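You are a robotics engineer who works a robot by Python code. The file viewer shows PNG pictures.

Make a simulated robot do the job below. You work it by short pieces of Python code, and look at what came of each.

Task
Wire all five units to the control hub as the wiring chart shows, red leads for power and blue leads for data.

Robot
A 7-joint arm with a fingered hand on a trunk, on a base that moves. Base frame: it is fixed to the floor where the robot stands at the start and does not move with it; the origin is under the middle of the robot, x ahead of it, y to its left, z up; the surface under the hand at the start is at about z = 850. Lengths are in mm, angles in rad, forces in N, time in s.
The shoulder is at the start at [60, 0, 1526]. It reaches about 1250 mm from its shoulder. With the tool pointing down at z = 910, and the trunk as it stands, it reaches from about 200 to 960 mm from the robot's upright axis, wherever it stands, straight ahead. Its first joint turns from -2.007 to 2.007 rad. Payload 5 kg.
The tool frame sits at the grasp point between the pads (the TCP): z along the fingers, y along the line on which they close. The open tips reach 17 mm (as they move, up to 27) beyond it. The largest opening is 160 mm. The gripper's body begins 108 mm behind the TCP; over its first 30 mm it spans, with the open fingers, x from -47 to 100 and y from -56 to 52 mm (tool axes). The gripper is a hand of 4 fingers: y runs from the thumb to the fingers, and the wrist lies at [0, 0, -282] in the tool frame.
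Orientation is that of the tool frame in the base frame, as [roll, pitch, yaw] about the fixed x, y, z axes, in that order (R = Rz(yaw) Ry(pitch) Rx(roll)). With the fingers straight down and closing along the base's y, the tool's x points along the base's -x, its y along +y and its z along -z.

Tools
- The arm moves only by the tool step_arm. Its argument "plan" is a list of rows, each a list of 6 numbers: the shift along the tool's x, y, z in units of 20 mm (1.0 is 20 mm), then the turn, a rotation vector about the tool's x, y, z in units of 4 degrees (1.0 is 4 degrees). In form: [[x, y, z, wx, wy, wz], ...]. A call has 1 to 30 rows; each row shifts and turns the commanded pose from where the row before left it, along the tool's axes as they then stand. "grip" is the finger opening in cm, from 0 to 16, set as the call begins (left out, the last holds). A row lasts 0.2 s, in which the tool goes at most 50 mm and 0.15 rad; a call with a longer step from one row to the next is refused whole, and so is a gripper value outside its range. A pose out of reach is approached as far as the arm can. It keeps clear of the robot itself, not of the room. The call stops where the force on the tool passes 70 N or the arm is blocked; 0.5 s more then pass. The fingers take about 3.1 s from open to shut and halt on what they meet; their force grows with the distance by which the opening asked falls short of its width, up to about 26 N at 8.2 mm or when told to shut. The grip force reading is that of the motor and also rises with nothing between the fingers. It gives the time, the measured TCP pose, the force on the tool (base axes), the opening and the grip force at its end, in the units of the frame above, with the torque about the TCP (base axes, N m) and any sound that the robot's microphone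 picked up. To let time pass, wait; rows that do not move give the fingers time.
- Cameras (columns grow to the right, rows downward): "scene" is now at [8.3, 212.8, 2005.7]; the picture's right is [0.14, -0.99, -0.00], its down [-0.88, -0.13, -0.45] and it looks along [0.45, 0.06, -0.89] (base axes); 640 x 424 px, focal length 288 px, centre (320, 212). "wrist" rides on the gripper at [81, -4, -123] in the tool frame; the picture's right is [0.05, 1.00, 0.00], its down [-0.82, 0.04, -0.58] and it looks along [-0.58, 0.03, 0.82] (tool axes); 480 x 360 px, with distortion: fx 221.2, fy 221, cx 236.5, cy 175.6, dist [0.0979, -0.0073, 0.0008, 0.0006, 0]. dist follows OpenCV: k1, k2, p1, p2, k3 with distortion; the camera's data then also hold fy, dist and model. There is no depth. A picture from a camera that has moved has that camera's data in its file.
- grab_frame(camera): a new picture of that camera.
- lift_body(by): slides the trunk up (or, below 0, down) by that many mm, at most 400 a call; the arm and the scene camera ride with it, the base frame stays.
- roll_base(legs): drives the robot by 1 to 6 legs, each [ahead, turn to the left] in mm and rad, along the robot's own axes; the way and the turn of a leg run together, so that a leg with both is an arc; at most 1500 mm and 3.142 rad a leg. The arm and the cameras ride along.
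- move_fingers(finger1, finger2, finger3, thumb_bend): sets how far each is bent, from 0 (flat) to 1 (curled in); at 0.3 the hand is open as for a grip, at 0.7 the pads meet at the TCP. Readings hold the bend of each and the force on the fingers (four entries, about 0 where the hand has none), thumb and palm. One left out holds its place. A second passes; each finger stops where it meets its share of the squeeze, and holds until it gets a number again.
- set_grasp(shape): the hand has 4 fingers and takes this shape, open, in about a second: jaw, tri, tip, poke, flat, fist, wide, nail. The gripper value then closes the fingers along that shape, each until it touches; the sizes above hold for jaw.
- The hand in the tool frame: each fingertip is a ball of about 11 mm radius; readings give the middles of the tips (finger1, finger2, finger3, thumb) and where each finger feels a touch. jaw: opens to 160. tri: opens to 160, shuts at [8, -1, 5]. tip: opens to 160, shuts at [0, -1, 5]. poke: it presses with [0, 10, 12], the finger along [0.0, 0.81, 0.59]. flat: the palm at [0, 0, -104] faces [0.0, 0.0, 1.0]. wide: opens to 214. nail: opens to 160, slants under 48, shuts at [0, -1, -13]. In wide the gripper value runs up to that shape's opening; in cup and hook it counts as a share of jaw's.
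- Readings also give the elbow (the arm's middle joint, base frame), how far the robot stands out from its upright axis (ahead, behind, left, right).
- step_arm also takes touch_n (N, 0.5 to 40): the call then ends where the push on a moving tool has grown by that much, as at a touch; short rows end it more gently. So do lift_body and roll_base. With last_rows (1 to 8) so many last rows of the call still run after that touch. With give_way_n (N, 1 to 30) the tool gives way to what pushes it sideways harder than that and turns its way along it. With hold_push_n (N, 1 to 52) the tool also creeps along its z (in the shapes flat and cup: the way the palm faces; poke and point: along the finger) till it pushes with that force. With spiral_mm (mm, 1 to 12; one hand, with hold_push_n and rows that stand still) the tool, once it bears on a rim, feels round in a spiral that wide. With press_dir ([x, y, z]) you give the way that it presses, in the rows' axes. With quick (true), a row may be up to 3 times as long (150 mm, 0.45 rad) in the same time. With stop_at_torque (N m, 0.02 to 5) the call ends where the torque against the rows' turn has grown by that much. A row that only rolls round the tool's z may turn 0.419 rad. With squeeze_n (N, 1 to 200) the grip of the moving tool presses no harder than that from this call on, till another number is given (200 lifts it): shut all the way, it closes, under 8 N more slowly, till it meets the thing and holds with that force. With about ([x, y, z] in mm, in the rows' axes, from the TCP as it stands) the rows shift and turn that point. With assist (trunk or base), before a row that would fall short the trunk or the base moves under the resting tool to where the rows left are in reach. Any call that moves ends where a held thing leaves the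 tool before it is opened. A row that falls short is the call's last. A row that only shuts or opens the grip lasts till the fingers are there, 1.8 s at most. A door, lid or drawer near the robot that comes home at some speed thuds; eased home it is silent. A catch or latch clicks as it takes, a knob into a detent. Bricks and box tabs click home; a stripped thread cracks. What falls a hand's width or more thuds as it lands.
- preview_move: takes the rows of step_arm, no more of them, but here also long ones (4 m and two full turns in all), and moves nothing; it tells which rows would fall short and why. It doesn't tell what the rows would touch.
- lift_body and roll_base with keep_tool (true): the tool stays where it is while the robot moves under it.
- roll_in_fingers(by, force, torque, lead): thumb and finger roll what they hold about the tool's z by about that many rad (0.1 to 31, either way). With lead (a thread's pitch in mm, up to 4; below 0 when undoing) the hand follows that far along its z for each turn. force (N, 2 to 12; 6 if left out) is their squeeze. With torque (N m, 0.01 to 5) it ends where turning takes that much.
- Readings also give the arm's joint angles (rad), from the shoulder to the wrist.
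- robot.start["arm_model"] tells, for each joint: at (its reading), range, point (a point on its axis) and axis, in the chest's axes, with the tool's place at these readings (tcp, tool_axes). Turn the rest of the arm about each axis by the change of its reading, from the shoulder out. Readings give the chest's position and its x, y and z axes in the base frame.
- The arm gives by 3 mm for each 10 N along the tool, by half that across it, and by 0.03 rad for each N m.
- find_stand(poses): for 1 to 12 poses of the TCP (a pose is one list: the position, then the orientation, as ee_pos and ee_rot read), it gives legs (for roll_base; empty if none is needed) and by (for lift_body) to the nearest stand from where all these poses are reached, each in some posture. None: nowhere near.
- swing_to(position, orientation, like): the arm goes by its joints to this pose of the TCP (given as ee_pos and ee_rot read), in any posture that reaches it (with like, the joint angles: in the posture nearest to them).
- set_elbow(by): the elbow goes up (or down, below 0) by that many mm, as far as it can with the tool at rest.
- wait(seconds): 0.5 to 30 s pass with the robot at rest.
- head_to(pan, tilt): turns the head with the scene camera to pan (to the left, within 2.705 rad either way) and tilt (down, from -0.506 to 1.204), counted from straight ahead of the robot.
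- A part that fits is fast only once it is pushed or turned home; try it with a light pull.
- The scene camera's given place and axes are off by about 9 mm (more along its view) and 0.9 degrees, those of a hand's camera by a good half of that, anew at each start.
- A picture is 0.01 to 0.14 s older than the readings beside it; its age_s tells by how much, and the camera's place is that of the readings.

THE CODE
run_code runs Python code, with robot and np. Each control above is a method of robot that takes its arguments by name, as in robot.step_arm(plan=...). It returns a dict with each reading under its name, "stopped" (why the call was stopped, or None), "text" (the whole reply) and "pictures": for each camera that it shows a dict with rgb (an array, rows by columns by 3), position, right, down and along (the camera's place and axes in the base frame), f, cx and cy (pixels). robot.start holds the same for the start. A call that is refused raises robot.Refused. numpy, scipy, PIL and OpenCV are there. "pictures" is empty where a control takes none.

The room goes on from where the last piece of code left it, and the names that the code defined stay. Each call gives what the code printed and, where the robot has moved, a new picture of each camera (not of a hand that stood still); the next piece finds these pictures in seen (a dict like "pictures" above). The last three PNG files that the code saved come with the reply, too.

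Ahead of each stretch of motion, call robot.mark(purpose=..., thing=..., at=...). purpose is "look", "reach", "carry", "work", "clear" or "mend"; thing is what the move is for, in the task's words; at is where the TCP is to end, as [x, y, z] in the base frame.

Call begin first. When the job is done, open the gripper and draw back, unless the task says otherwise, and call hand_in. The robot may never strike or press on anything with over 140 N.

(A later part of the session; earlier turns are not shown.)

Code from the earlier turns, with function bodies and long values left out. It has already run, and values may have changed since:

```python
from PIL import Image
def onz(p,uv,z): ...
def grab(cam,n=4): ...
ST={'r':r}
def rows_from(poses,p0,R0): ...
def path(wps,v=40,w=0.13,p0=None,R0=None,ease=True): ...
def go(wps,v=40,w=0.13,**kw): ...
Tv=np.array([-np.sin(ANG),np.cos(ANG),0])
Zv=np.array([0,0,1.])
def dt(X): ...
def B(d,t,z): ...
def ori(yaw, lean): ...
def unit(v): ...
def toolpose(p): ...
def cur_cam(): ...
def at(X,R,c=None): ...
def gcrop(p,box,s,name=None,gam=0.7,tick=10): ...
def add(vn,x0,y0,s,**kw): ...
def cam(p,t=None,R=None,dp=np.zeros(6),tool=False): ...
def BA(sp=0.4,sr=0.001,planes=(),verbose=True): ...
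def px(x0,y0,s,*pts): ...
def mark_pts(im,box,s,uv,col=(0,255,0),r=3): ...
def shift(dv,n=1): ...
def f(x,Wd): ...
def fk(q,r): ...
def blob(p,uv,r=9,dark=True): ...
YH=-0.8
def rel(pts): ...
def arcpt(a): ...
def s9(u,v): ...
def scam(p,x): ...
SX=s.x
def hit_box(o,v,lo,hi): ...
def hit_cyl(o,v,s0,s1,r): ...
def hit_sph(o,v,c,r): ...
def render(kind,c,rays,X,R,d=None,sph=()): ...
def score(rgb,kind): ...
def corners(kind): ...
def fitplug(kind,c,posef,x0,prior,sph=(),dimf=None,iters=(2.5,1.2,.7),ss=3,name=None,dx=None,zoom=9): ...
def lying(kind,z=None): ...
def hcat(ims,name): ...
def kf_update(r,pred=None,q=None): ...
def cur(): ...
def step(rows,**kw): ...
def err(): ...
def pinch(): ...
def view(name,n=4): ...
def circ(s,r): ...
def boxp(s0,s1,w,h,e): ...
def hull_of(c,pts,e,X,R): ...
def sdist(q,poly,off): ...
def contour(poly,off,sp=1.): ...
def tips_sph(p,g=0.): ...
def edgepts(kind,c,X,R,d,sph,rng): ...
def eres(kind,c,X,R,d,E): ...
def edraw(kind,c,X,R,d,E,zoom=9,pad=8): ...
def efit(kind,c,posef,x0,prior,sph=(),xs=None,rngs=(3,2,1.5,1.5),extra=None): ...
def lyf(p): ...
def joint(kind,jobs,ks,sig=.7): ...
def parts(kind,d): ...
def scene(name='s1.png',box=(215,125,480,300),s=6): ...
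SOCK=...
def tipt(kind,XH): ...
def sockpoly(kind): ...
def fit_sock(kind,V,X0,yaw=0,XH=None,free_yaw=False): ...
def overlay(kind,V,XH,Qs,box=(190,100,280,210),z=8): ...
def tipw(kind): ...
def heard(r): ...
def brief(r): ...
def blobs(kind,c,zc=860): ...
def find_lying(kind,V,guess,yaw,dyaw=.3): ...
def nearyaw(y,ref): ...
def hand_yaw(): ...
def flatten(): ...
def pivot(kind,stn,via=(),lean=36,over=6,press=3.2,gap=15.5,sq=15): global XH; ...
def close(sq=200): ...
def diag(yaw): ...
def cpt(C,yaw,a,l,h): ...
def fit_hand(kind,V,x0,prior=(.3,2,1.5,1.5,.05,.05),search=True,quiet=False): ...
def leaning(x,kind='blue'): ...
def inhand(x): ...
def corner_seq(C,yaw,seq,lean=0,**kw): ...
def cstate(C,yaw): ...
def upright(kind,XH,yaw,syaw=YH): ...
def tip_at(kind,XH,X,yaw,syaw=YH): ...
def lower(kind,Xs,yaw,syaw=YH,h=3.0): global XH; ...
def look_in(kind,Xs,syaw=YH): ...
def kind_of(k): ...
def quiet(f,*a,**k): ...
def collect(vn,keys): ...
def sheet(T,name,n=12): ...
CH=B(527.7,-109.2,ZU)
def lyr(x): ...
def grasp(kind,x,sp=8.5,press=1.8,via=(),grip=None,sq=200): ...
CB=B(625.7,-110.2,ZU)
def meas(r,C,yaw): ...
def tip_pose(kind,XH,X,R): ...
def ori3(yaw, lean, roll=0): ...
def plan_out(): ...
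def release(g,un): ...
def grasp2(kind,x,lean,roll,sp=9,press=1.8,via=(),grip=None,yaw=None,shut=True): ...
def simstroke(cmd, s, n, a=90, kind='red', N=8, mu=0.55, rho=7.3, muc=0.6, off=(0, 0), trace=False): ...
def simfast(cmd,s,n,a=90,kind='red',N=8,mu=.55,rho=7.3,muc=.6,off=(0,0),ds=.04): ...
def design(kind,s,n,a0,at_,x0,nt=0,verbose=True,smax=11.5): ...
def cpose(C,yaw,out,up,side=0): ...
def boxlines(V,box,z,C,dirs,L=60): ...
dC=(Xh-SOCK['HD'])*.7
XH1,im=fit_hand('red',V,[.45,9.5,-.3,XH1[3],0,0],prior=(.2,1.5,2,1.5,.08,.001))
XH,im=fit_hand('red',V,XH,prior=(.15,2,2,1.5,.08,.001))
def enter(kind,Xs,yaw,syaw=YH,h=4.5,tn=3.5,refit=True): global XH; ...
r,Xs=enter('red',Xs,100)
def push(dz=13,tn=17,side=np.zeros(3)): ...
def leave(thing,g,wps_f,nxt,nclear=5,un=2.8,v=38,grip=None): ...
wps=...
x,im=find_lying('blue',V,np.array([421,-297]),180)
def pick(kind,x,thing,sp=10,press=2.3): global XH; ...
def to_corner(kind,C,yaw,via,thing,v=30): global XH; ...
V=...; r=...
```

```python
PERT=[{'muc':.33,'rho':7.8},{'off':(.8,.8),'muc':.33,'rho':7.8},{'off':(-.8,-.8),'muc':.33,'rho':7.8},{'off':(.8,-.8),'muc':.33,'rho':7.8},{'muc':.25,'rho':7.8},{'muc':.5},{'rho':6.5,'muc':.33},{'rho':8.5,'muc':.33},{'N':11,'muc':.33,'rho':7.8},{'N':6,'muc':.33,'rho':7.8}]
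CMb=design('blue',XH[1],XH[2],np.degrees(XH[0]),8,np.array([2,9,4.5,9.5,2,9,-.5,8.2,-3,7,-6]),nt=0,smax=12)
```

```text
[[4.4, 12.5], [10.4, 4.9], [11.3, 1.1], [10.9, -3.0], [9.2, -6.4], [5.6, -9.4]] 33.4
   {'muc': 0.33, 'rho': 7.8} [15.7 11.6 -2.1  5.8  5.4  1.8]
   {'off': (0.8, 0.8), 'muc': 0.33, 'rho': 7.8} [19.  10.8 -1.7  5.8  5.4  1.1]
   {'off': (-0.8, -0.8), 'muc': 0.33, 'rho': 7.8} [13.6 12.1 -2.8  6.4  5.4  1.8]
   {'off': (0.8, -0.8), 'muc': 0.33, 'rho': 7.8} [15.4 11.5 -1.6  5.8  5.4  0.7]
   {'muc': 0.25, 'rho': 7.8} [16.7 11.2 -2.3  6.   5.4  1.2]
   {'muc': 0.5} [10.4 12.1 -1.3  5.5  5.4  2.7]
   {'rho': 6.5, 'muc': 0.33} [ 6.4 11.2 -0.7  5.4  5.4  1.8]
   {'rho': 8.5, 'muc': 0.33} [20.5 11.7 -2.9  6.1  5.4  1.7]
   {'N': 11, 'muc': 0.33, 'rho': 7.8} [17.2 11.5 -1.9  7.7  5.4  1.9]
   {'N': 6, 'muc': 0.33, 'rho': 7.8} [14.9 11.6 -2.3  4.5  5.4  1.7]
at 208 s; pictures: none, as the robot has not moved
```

```python
def stroke(kind,C,yaw,seq,W=None,sq=8,guess=None,side=0):
    global XH1
    p,R=cur() if W is None else W; kw={} if sq is None else {'squeeze_n':sq}
    r=step(rows_from([cpose(C,yaw,*q,side=side) for q in seq],p,R),**kw); brief(r); meas(r,C,yaw); print(r['fingertips'][1],r['fingertips'][3])
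    V=view('c1',3); XH1,im=fit_hand(kind,V,[np.radians(guess[0]),guess[1],guess[2],XH[3],0,0],prior=(.2,2,2,1.5,.08,.001 if kind=='red' else .06)); hcat([im,gcrop(V,(200,105,270,205),8)],'w1.png'); return r,ST['want']
C1=CH+dC*.7
robot.mark(purpose='work',thing='blue plug (swivel it tip-down in the pinch)',at=[float(v) for v in cpose(C1,44.2,7,-8)[0]])
seq=[(2.5,16),(3.8,12.5),(6,9.7),(8.3,7.2),(10.4,4.6),(11.2,1.1)]
pr=simfast(seq,XH[1],XH[2],np.degrees(XH[0]),'blue',muc=.33,rho=7.8); print('model',pr.round(1))
r,W=stroke('blue',C1,44.2,seq,guess=pr)
```

```text
model [60.  10.6  2.2  5.8  5.4  2.2]
stopped None | time_s 209.7 | force [-1.3, -2.0, 1.9] | opening 19.9 | finger forces [0.1, 5.7, 0.0, 0.0, 5.6, 0.0] | touch [None, [-0.2, 11.4, 5.0], None, [-0.3, -14.4, 2.6]] | 
measured P out 14.0 up -0.5 side 1.2
[0.3, 17.2, 5.2] [-0.5, -21.2, 3.2]
in hand a=54.2 s=9.5 n=4.0 y=-0.6 yaw=1.2 roll=0.3 (sd a 1.3, res 0.20)
at 210 s; pictures: scene, wrist, w1.png
```

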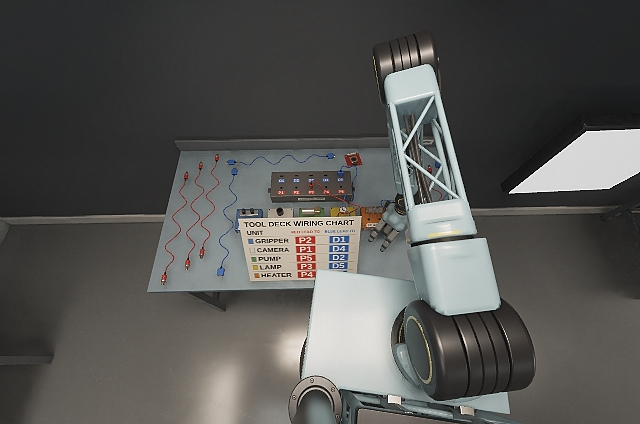

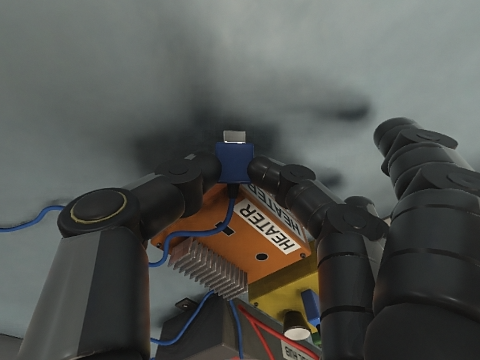

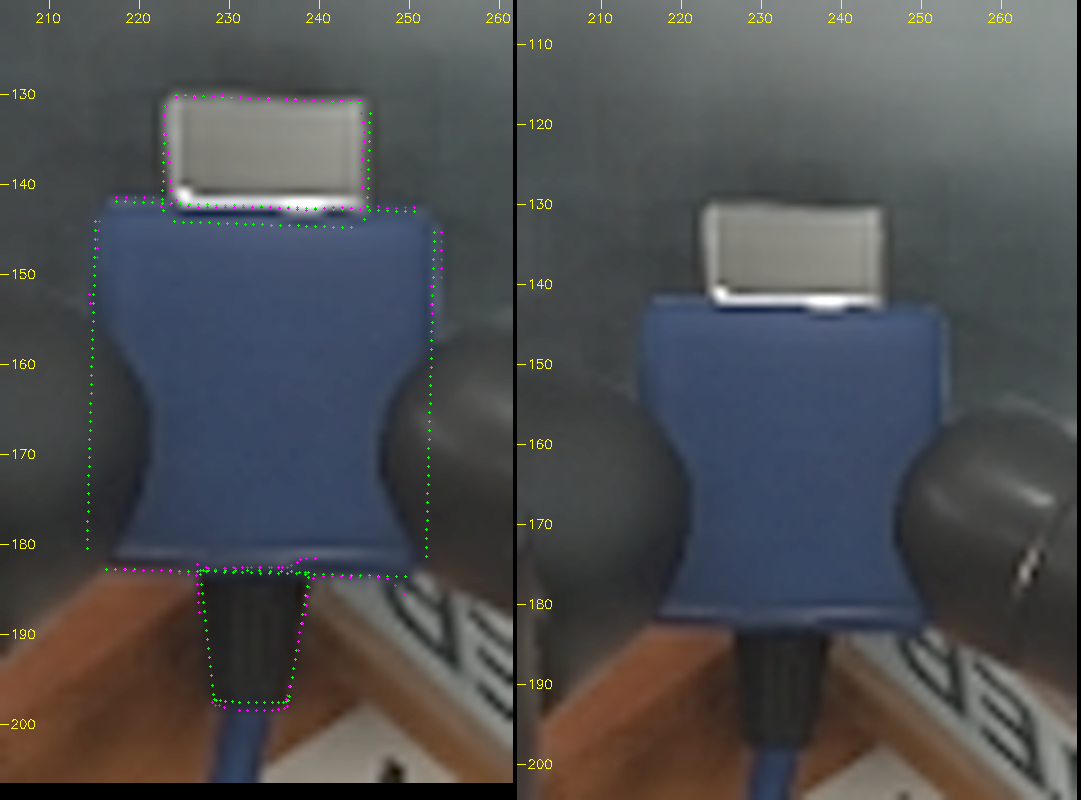

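```python
r,W=stroke('blue',C1,44.2,[(10.8,-1.6),(9.8,-4),(8.4,-5.8),(7.0,-6.8)],W,sq=None,guess=(14,9,2))
```

```text
stopped None | time_s 211.0 | force [-3.0, -3.4, 1.0] | opening 20.0 | finger forces [0.0, 5.8, 0.0, 0.0, 5.6, 0.0] | touch [None, [-0.1, 11.6, 4.9], None, [-0.3, -13.6, 3.5]] | 
measured P out 9.0 up -7.8 side 1.0
[0.3, 17.2, 5.2] [-0.5, -21.2, 3.2]
in hand a=11.3 s=9.6 n=-2.0 y=-0.6 yaw=0.9 roll=-0.1 (sd a 0.9, res 0.10)
at 211 s; pictures: scene, wrist, w1.png
```

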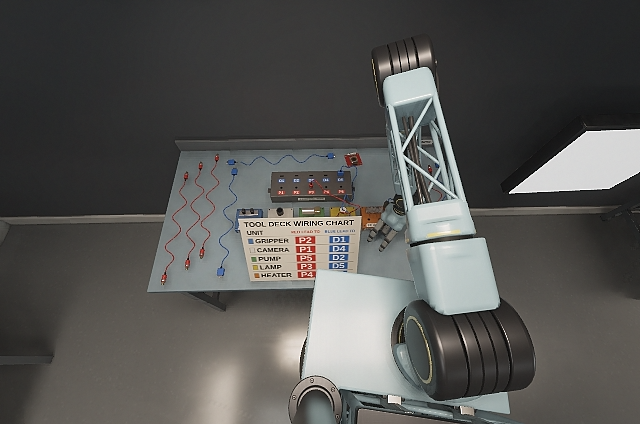

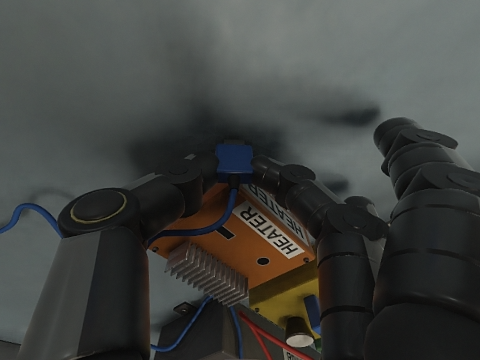

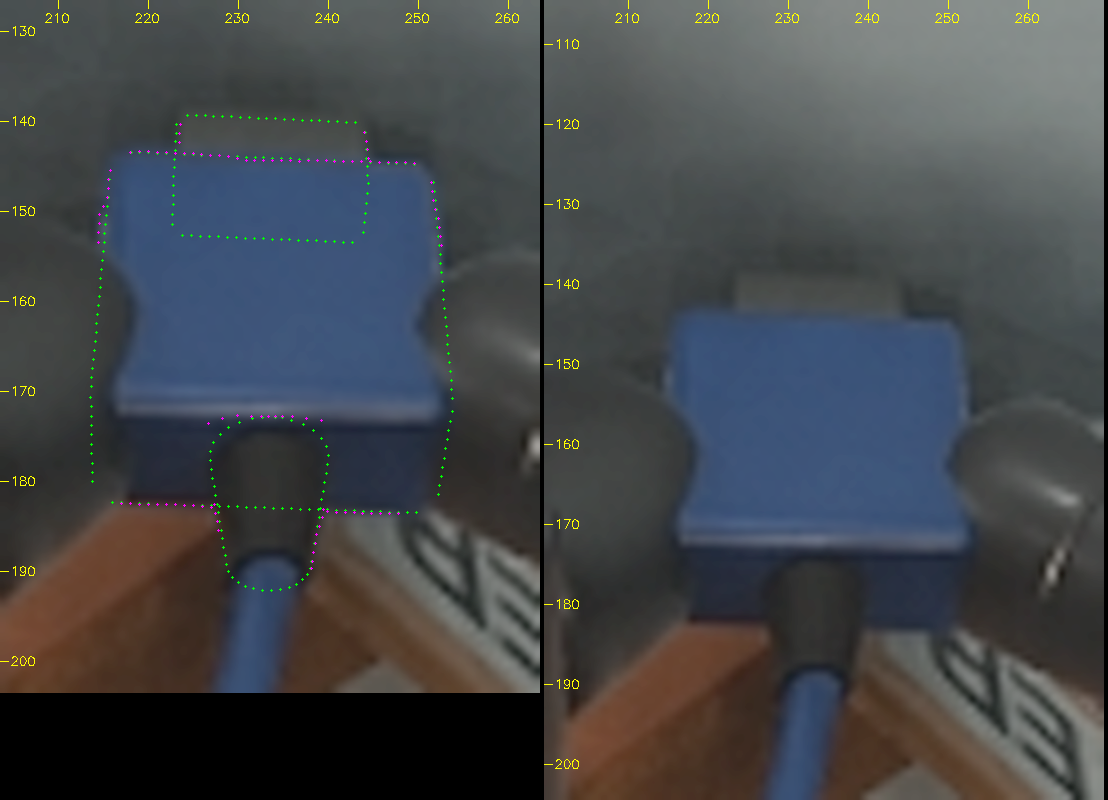

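```python
def to_sock(kind,S,yaw,via,thing,cyaw,v=34,h=24,syaw=YH,da=2):
    global XH,Xs
    XH=XH1.copy(); XH[0]+=np.radians(da); P0=B(*pinch()); o=diag(cyaw)
    wps=[at(P0+o*9+Zv*14,ori(cyaw,0))]+list(via)+[tip_at(kind,XH,S+Zv*h,yaw,syaw)]
    t=robot.preview_move(plan=path(wps,v=v)[0][:30])['text']
    if not t.startswith('every row'): print(t); return None
    robot.mark(purpose='carry',thing=thing,at=[float(v) for v in wps[-1][0]])
    r=go(wps,v=v,squeeze_n=200); brief(r); print(r['fingertips'],r['joint angles'],r['elbow'])
    V=view('h'); XH,im=fit_hand(kind,V,XH,prior=(.12,1.5,1.5,1.5,.08,.001 if kind=='red' else .05)); Xs,sy,Q=fit_sock(kind,V,S,syaw,XH,free_yaw=True); hcat([im,overlay(kind,V,XH,Q,(190,70,280,210),6)],'w1.png'); return r
P0=B(*pinch())
r=to_sock('blue',SOCK['HD'],0,[at(P0+diag(44.2)*4+Zv*50,ori(34,3)),at(B(550,-88,948),ori(12,9))],'blue lead: first plug to the HEATER data socket',44.2,v=22)
```

```text
stopped None | time_s 213.5 | force [0.1, 0.3, 0.9] | opening 17.6 | finger forces [0.0, 23.3, 0.0, 0.0, 23.2, 0.0] | touch [None, [0.4, 13.8, 4.7], None, [0.6, -12.8, 3.1]] | 
[[29.3, 94.8, 3.2], [-0.3, 15.7, 6.3], [-29.8, 94.9, 4.2], [0.1, -19.0, 2.8]] [-0.265, 1.215, -0.255, 2.119, -0.548, -0.485, -0.995] [527.7, 117.8, 1665.3]
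in hand a=18.5 s=9.6 n=-1.7 y=-0.1 yaw=2.6 roll=1.1 (sd a 0.7, res 0.16)
socket [564.85 -79.05 887.  ] off map [0.53 0.16] yaw 0.1 grow -0.06 n 78 score 5.4
at 214 s; pictures: scene, wrist, w1.png
```

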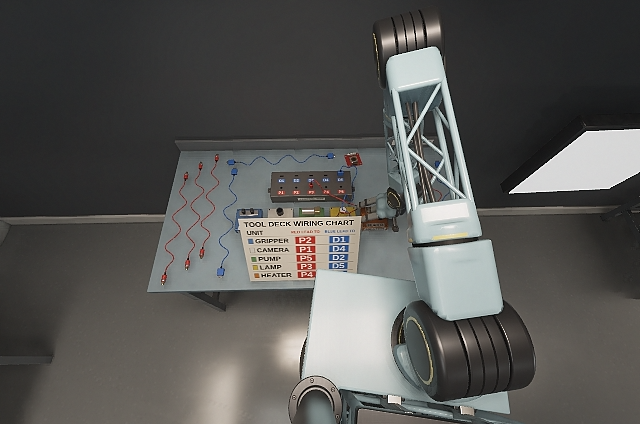

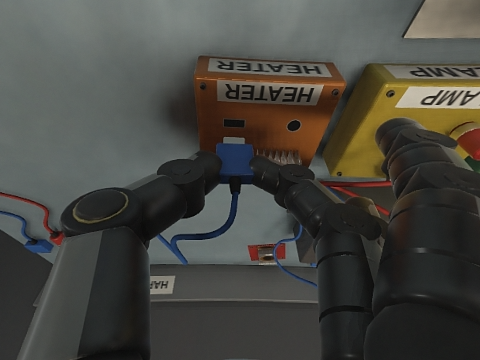

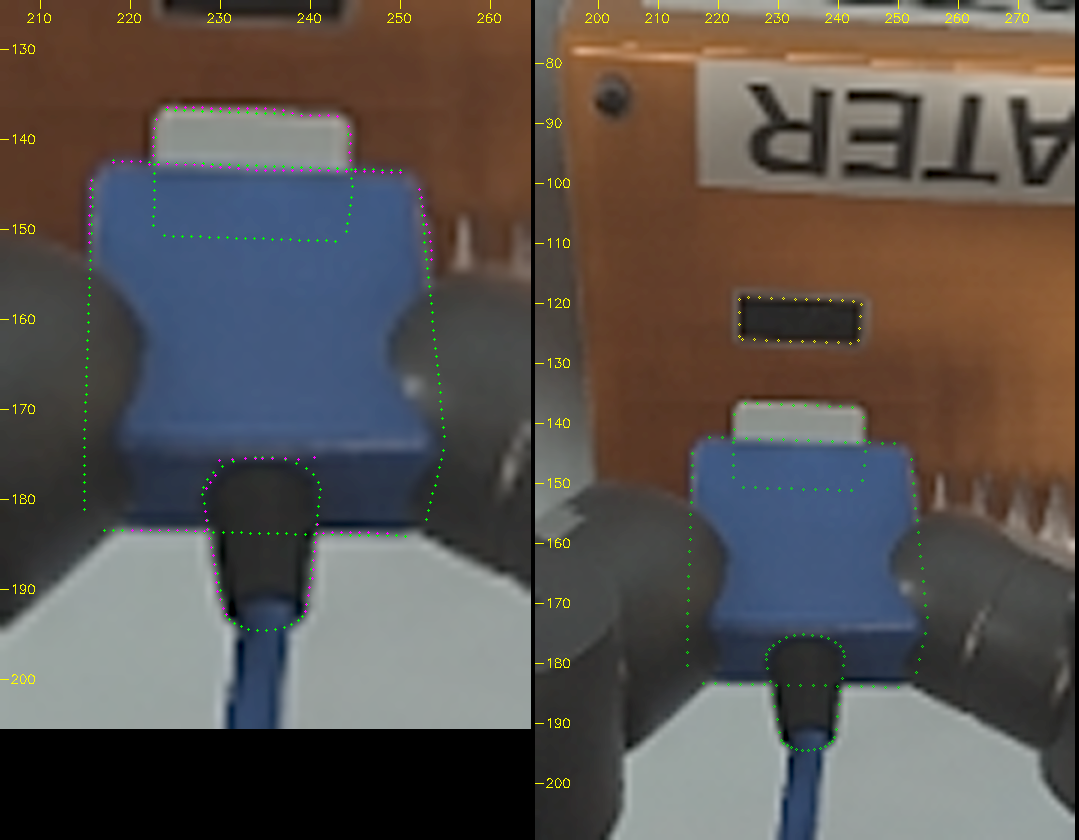

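```python
robot.mark(purpose='work',thing='blue plug into the HEATER data socket',at=[float(v) for v in tip_at('blue',XH,Xs-Zv*8.7,0)[0]])
r,Xs=enter('blue',Xs,0,syaw=-.5,h=6)
```

```text
in hand a=18.4 s=9.5 n=-1.7 y=-0.1 yaw=2.6 roll=0.9 (sd a 0.6, res 0.17)
socket [564.19 -79.09 887.  ] off map [-0.65 -0.04] yaw -0.5 grow -0.03 n 47 score 4.3
correction [ 0.2  -0.06 -4.17]
stopped stopped in row 4: the force on the tool changed by as much as was asked; the commanded pose now lies on the row's line, as far along as the tool got | time_s 216.0 | force [-0.1, -0.8, 1.4] | opening 17.7 | finger forces [0.0, 23.6, 0.1, 0.0, 23.9, 0.0] | touch [None, [0.3, 12.9, 4.8], None, [-0.4, -13.2, 3.2]] | 
in hand a=19.8 s=9.6 n=-1.6 y=-0.1 yaw=2.8 roll=0.6 (sd a 0.8, res 0.18)
tip-socket [-0.07  0.47 -1.15]
at 216 s; pictures: scene, wrist, w1.png
```

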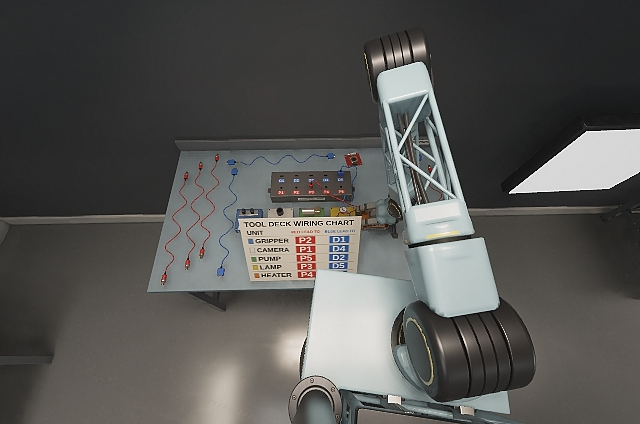

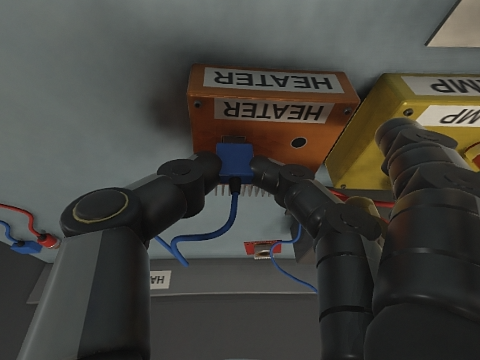

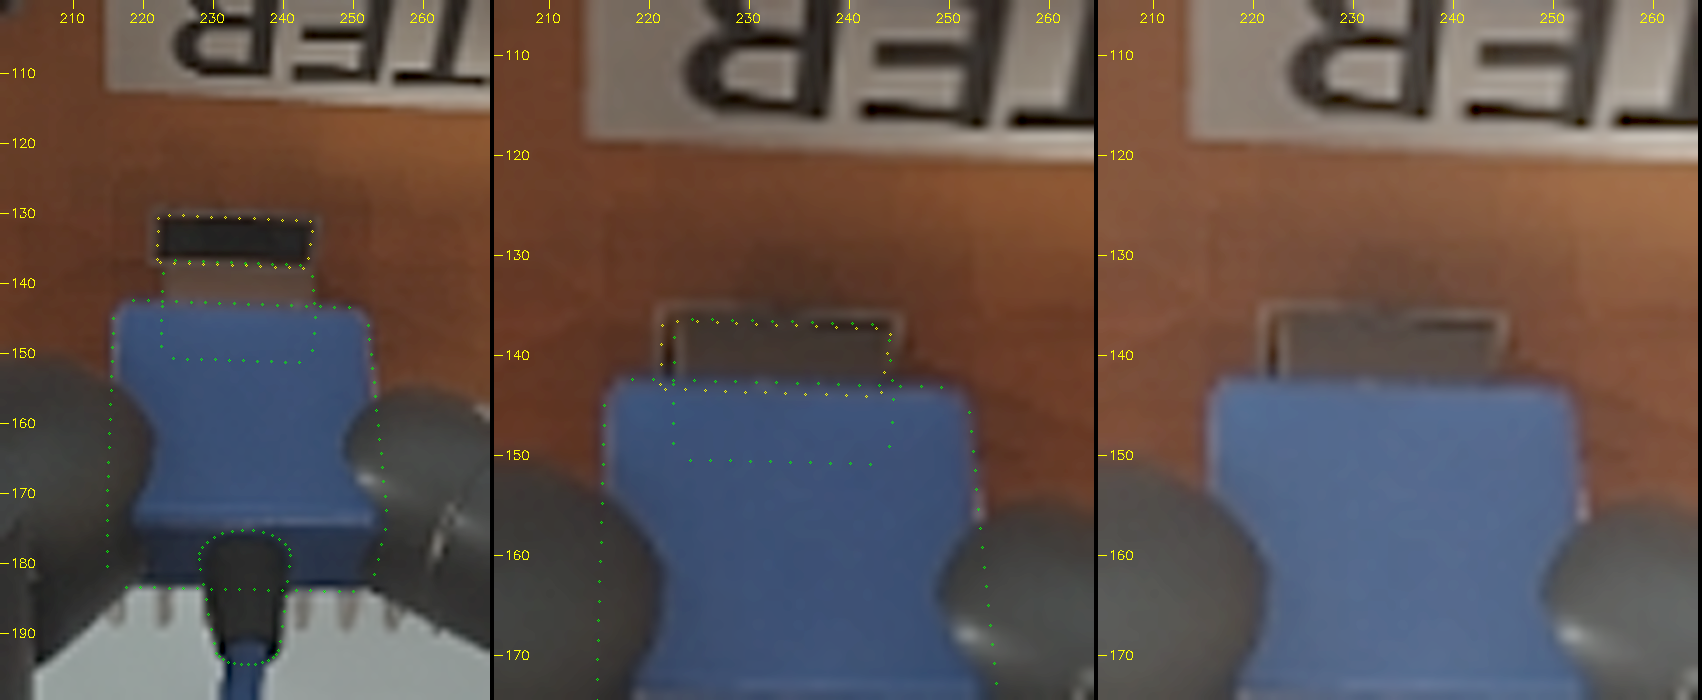

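```python
def push(dz=13,tn=17,side=np.zeros(3)):
    r=step(rel([side-Zv*dz*.12]+[side-Zv*dz*k for k in(.34,.56,.78,1)])+[[0]*6],touch_n=tn); brief(r)
    V=view('in'); gcrop(V,(195,115,275,205),8,'w1.png',gam=.55); return r
r=push(12,side=-Tv*.6)
```

```text
stopped None | time_s 217.3 | force [-1.0, -1.1, 10.8] | opening 17.9 | finger forces [0.1, 24.5, 0.1, 0.0, 25.2, 0.1] | touch [None, [-0.2, 13.3, 4.5], None, [0.0, -13.2, 2.6]] | 
['heard: snap']
at 217 s; pictures: scene, wrist, w1.png
```

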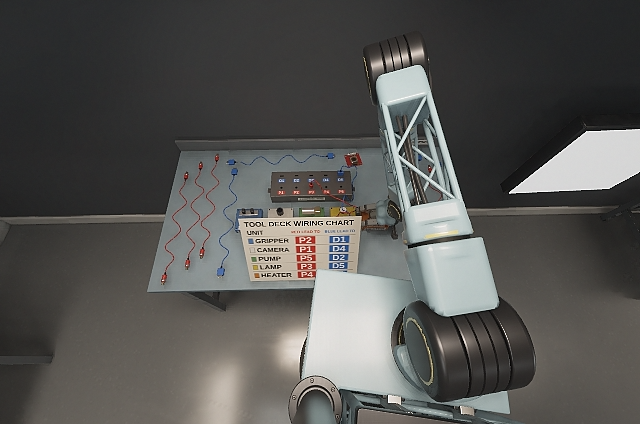

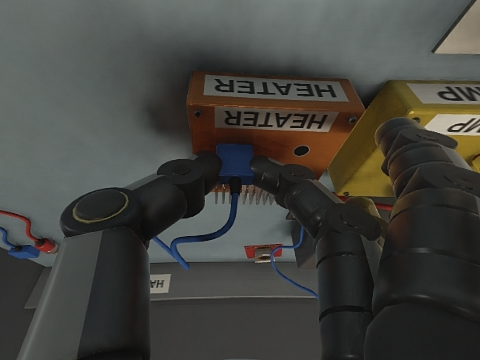

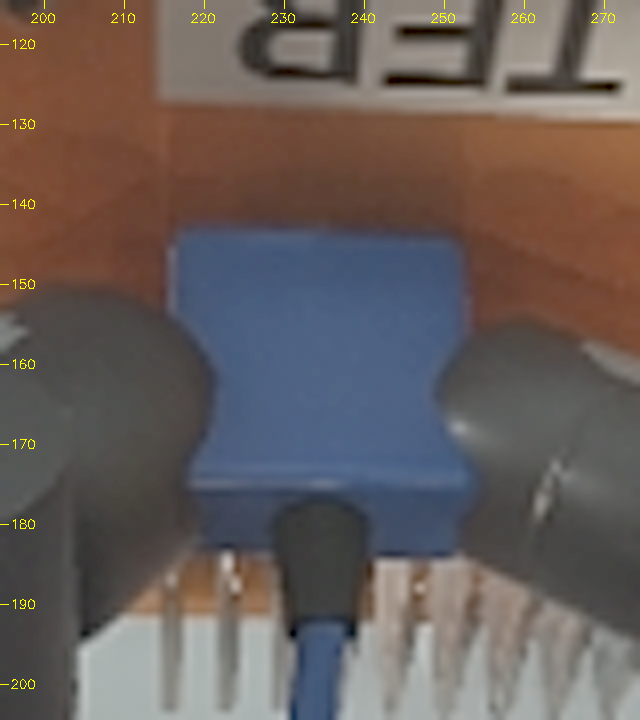

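```python
wps=[at(B(575,-110,1030),ori(20,8)),at(B(700,-230,1030),ori(95,0)),at(B(820,-300,975),ori(160,-3)),at(B(858,-312,935),ori(180,-3))]
print(robot.preview_move(plan=path(wps)[0][:30])['text'][:80])
r=leave('blue plug in the HEATER data socket',3.3,wps,'blue lead from the HEATER: second plug')
V=view('n'); s=scene(); print(blobs('blue',cam(V)))
```

```text
every row is in reach
fingertips at the last pose, as now bent (base frame): [[9
stopped None | time_s 219.3 | force [0.3, 0.3, -0.7] | mean force [-0.01, -0.18, 0.66] | opening 33.1 | finger forces [0.0, 0.1, 0.1, 0.0, 0.0, 0.0] | 
stopped None | time_s 225.8 | force [-0.7, 0.1, 0.0] | opening 33.0 | finger forces [0.0, 0.1, 0.1, 0.0, 0.1, 0.0] | 
[0.002, 1.51, -0.452, 0.939, -2.456, -0.777, -2.274] [561.0, -18.7, 1513.9] [ 857.24 -314.54  932.09]
[array([ 906.18, -319.35,  860.  ]), array([ 860.54, -404.81,  860.  ]), array([ 371.86, -401.53,  860.  ])]
at 226 s; pictures: scene, wrist, s1.png
```

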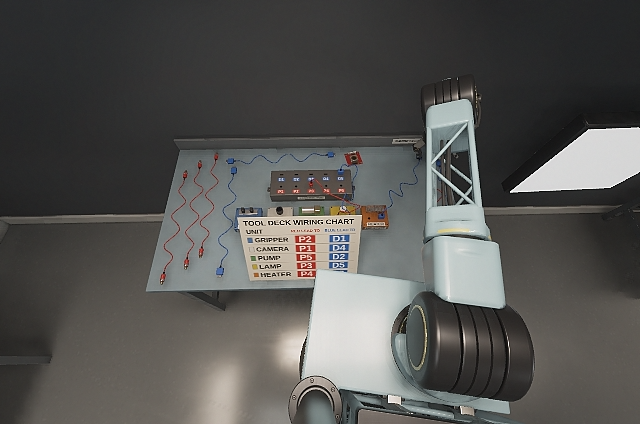

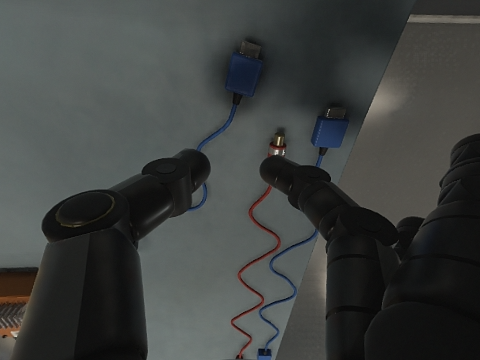

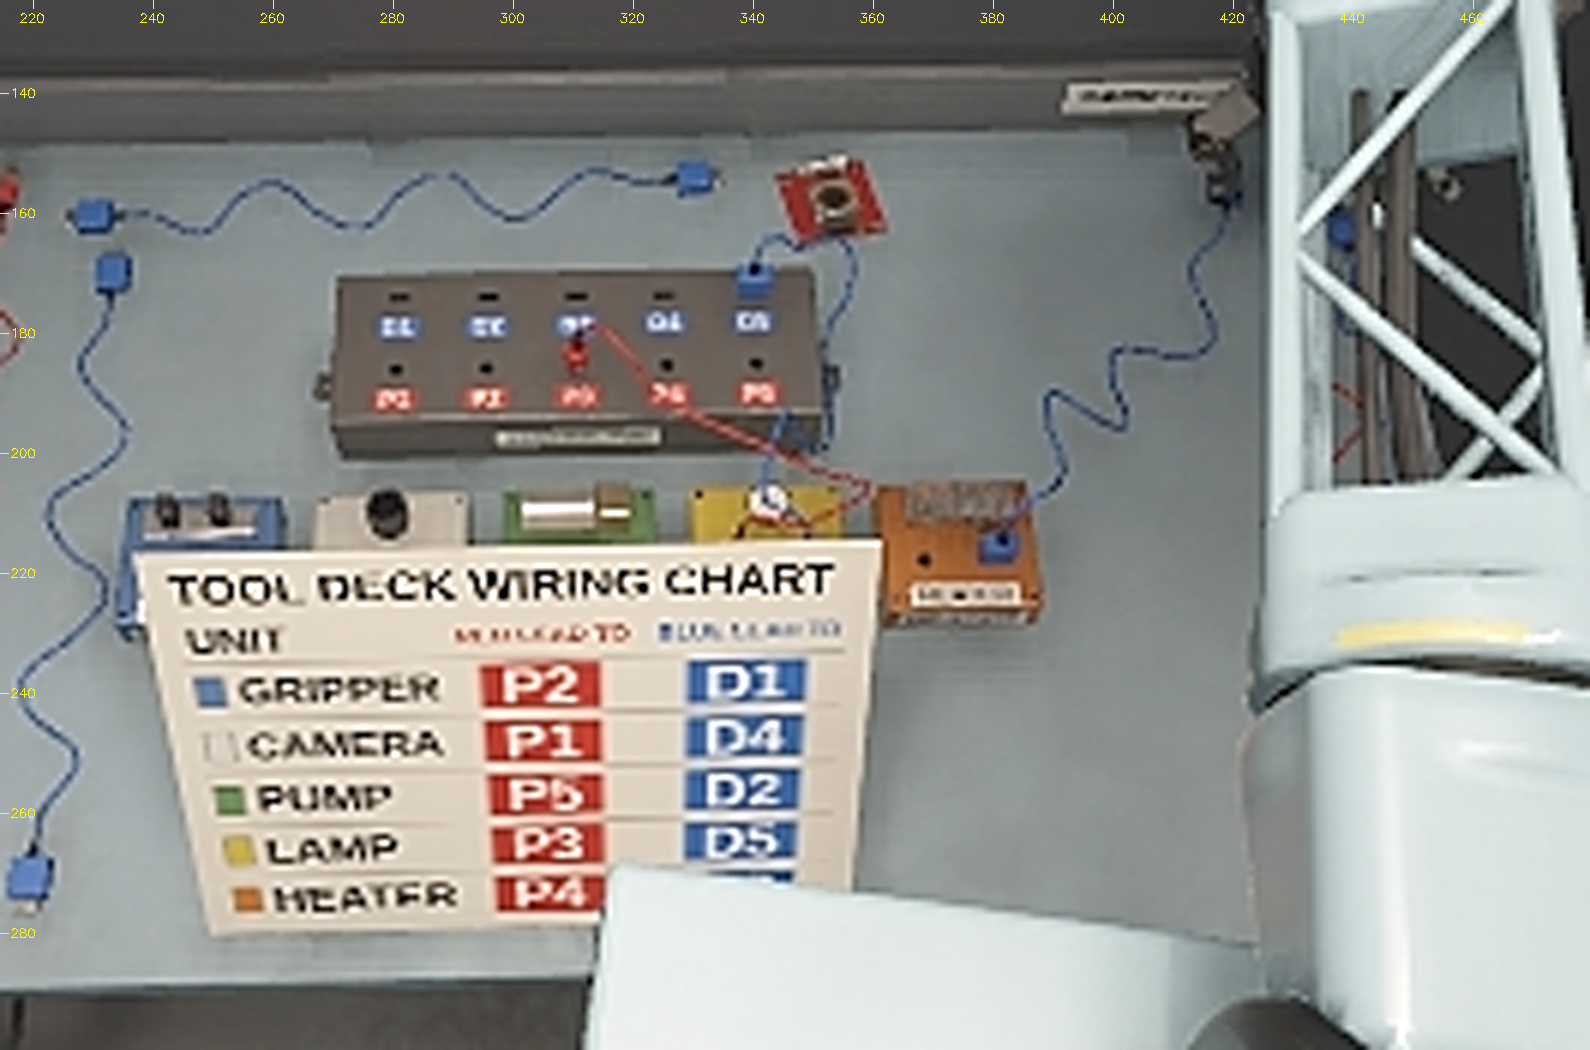

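```python
x,im=find_lying('blue',V,np.array([906,-319]),-8); c=cam(V)
S0=grab('scene',3); sc=scam(S0,SX)
hcat([im,gcrop(V,(395,0,480,50),7,gam=.6),gcrop(S0,(470,190,560,235),6,gam=.6)],'w1.png')
for v in(15,23): print('wrist',v,dt(onz(c,np.array([440.,v]),0)),dt(onz(c,np.array([440.,v]),80)))
for uv in([490.,211],[490.,217],[100.,217],[100.,223]): print('scene',uv,dt(onz(sc,np.array(uv),0)),dt(onz(sc,np.array(uv),80)))
print(ST['r']['chest position'],ST['r']['trunk travel left (down, up)'])
```

```text
lying blue rear d=892.3 t=-316.6 heading -11.9 dz 0.4 rms 0.04 res 0.17
wrist 15 [ 1003.98 -1061.77     0.  ] [  998.75 -1005.24    80.  ]
wrist 23 [  981.24 -1075.83     0.  ] [  977.72 -1018.24    80.  ]
scene [490.0, 211] [ 1006.54 -1163.38     0.  ] [  968.01 -1108.68    80.  ]
scene [490.0, 217] [  955.34 -1147.88     0.  ] [  918.87 -1093.8     80.  ]
scene [100.0, 217] [1055.92 1841.91    0.  ] [1015.41 1775.97   80.  ]
scene [100.0, 223] [1005.   1826.52    0.  ] [ 966.53 1761.2    80.  ]
[1.0, 1.3, 1519.4] [-884.0, 106.0]
at 226 s; pictures: w1.png
```

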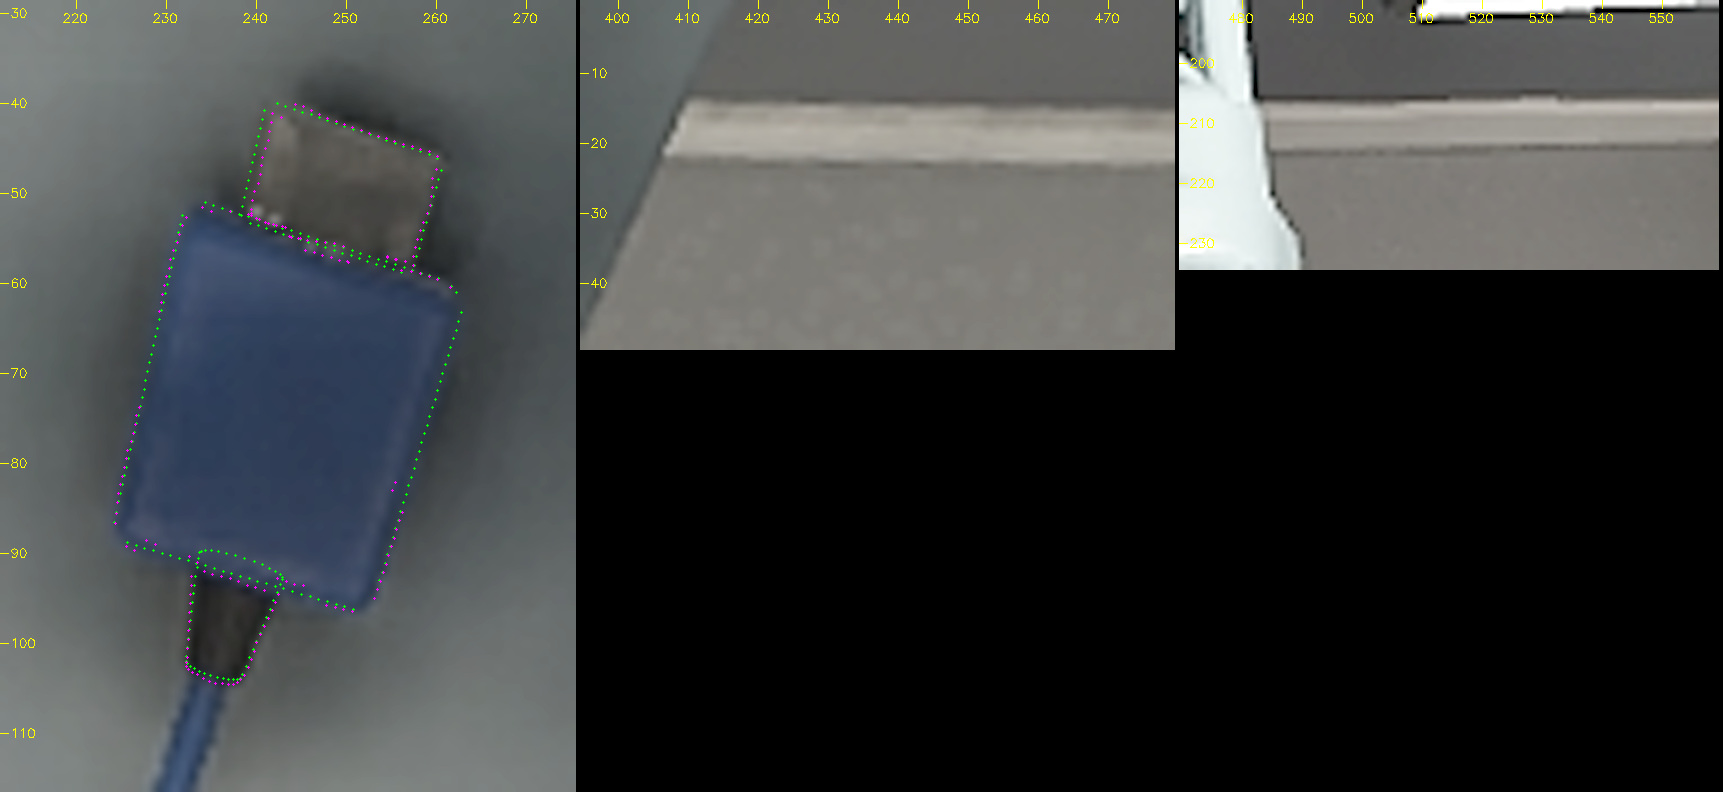

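```python
def pick_go(kind,x,thing,C,cyaw,via,sp=10,press=2.3,lean=0,roll=0,v=32,pre=()):
    global XH
    yaw=np.degrees(x[2])+180; R=ori3(yaw,lean,roll); P=B(x[0]+sp*np.cos(x[2]),x[1]+sp*np.sin(x[2]),0); c=np.array([0,-0.8,4.4])
    wp=list(pre)+([at(P+[0,0,888],R,c)] if pinch()[2]>897 else [])+[at(P+[0,0,868],R,c)]
    t=robot.preview_move(plan=path(wp+[at(P+[0,0,860],R,c)],v=25)[0])['text']
    if not t.startswith('every row'): print(t); return None,None
    robot.mark(purpose='reach',thing=thing,at=[float(v) for v in at(P+[0,0,863],R,c)[0]])
    r=go(wp,v=25); print('at',pinch(),r['force'])
    if r['stopped'] or np.linalg.norm(r['force'])>3.5: brief(r); return None,None
    V=view('g0',2); x2,im0=find_lying(kind,V,x[:2]+12*np.array([np.cos(x[2]),np.sin(x[2])]),np.degrees(x[2]))
    P2=B(x2[0]+sp*np.cos(x2[2]),x2[1]+sp*np.sin(x2[2]),0); p,Rc=cur(); dP=P2-(p+Rc@c); dP[2]=0; print('corr',dt(dP))
    if np.linalg.norm(dP)>4: Image.fromarray(im0).save('w1.png'); return None,None
    r=step(rel([dP-Zv*1.5,dP-Zv*4.5,dP-Zv*8]),touch_n=3); print('bench at',pinch(),r.get('touch'),r['stopped'] is not None)
    r=step(shift((0,0,-press),1)); r=close(200)
    XH=np.array([np.radians(90+lean),sp-1,5.5,-1,0,0]); D=r['fingertips'][1][1]-r['fingertips'][3][1]
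    if D<(28 if kind=='red' else 38): print('weak hold',r['fingertips']); return None,None
    return to_corner(kind,C,cyaw,via,thing,v=v)
r,V=pick_go('blue',x,'blue lead from the HEATER: second plug',CB,134.2,[at(B(860,-290,915),ori(162,-2)),at(B(720,-185,940),ori(144,0))],sp=9.5,lean=-4)
```

```text
at [ 901.43 -318.1   867.55] [-0.1, -0.5, 1.5]
lying blue rear d=891.9 t=-317.0 heading -11.6 dz 0.3 rms 0.15 res 0.19
corr [-0.31 -1.07  0.  ]
bench at [ 902.02 -319.04  865.17] [None, [-6.7, 25.7, 18.5], None, [-7.3, -33.3, 19.1]] True
stopped None | time_s 230.5 | force [-1.0, -0.7, 3.4] | mean force [0.01, 1.16, 3.21] | opening 22.7 | finger forces [0.1, 23.3, 2.6, 0.1, 23.6, 0.1] | touch [None, [0.2, 13.1, 6.0], [-32.4, 104.9, 2.4], [-1.5, -14.8, 5.9]] | 
stopped None | time_s 233.8 | force [-0.1, -2.2, 1.9] | opening 22.6 | finger forces [0.0, 24.2, 0.1, 0.0, 22.3, 0.0] | touch [None, [-0.1, 13.7, 5.8], None, [-0.2, -13.6, 6.4]] | 
[543.5, 75.8, 1634.6] [-0.176, 1.262, -0.216, 1.796, -1.986, -0.225, -1.981]
in hand a=81.4 s=10.4 n=6.7 y=0.0 yaw=0.9 roll=-1.0 (sd a 1.6, res 0.25)
at 234 s; pictures: scene, wrist, w1.png
```

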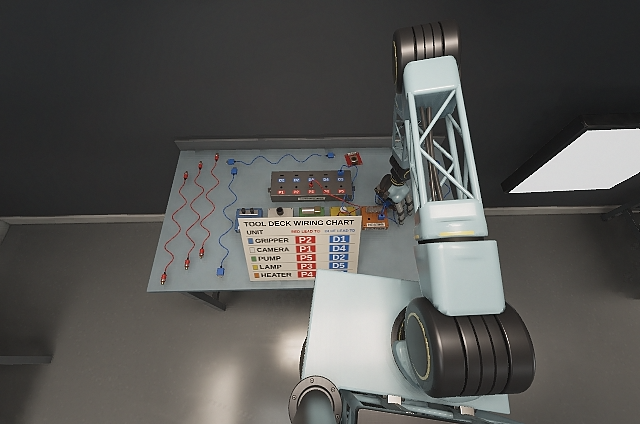

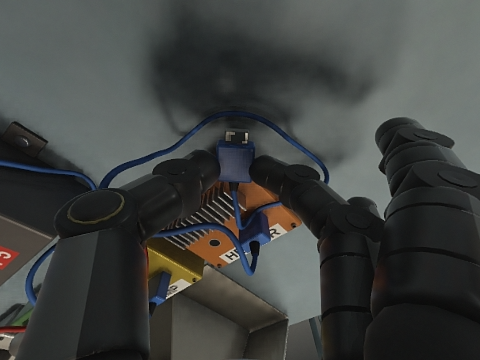

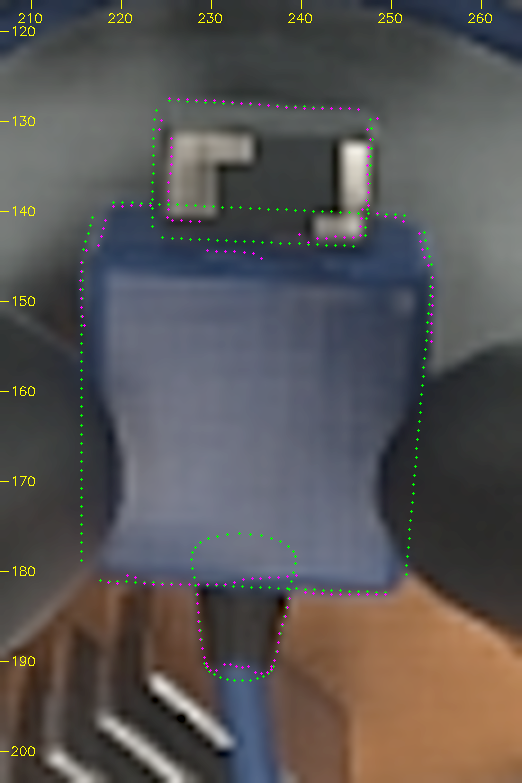

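```python
Xh,_,Q=fit_sock('red',V,SOCK['HP'],0,XH); dCb=(Xh-SOCK['HP'])*.5; print(dCb@diag(134.2),dCb@ori(134.2,0)[:,1])
C2=CB+dCb+ori(134.2,0)[:,1]*.5
seq=[(1.8,15),(2.8,11.5),(5,8.8),(8,6.5),(10.3,4.2),(11.2,1.1)]; rest=[(10.8,-1.6),(10,-4),(9,-5.8),(8.0,-6.8)]
pr=simfast(seq,XH[1],XH[2],np.degrees(XH[0]),'blue',muc=.33,rho=7.5); print('model',pr.round(1),simfast(seq+rest,XH[1],XH[2],np.degrees(XH[0]),'blue',muc=.33,rho=7.5).round(1))
robot.mark(purpose='work',thing='blue plug (swivel it tip-down in the pinch)',at=[float(v) for v in cpose(C2,134.2,8,-6.8)[0]])
r,W=stroke('blue',C2,134.2,seq,guess=pr)
```

```text
socket [565.33 -29.38 886.99] off map [ 0.39 -0.06] yaw -0.0 grow -0.40 n 42 score 8.0
0.1561581680832946 -0.11703410931685915
model [52.4 11.5  3.3  7.9  6.7  4.2] [20.6 12.4  0.2  7.9  6.7  4. ]
stopped None | time_s 235.3 | force [2.0, -1.5, 3.4] | opening 20.3 | finger forces [0.0, 6.1, 0.0, 0.0, 5.9, 0.1] | touch [None, [0.0, 12.2, 5.1], None, [0.2, -14.0, 2.8]] | 
measured P out 10.5 up 2.5 side -1.9
[0.6, 17.4, 5.5] [0.4, -21.1, 3.2]
in hand a=46.5 s=10.5 n=-0.0 y=-0.9 yaw=2.4 roll=-1.6 (sd a 1.5, res 0.22)
at 235 s; pictures: scene, wrist, w1.png
```

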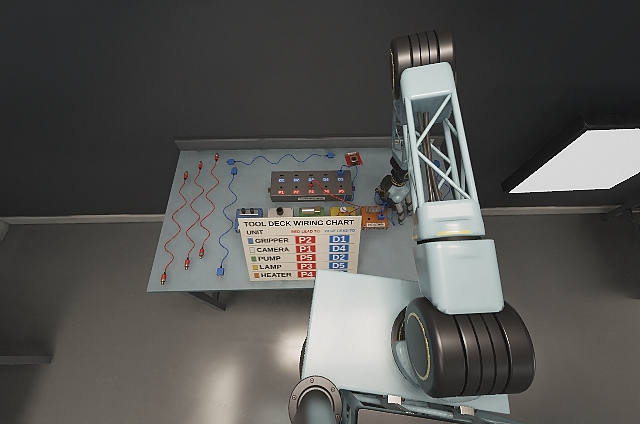

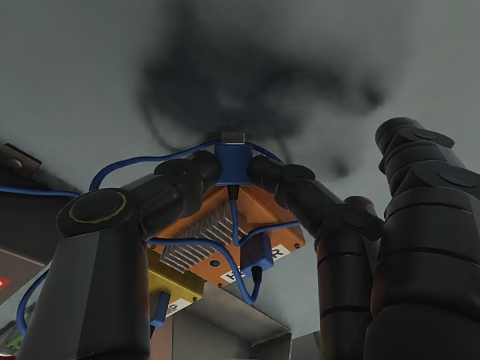

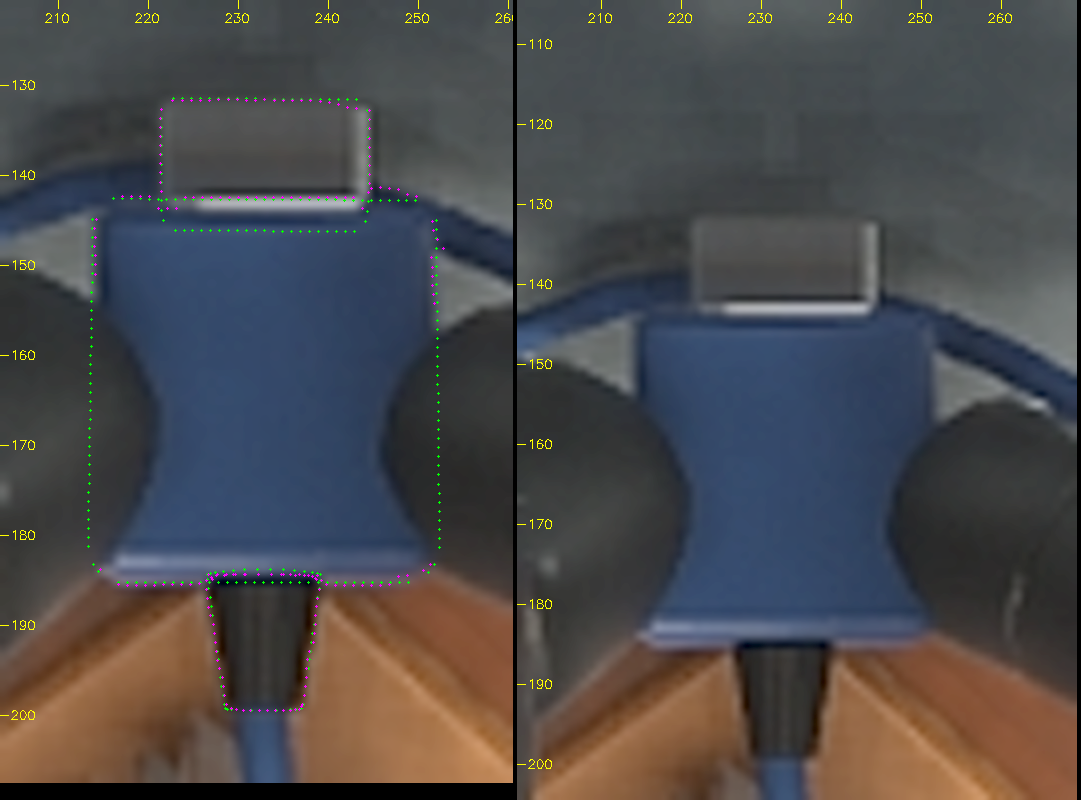

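```python
r,W=stroke('blue',C2,134.2,[(10.7,-1.6),(9.8,-4),(8.6,-5.8),(7.5,-6.8)],W,sq=None,guess=(12,10.5,-.5))
```

```text
stopped None | time_s 236.3 | force [2.6, -2.2, 1.5] | opening 20.0 | finger forces [0.0, 5.8, 0.0, 0.0, 6.0, 0.1] | touch [None, [0.2, 12.1, 5.2], None, [0.3, -14.0, 2.8]] | 
measured P out 8.5 up -4.9 side -0.7
[0.6, 17.4, 5.5] [0.4, -21.1, 3.2]
in hand a=14.1 s=10.0 n=-1.3 y=-0.9 yaw=3.4 roll=-0.4 (sd a 1.0, res 0.11)
at 236 s; pictures: scene, wrist, w1.png
```

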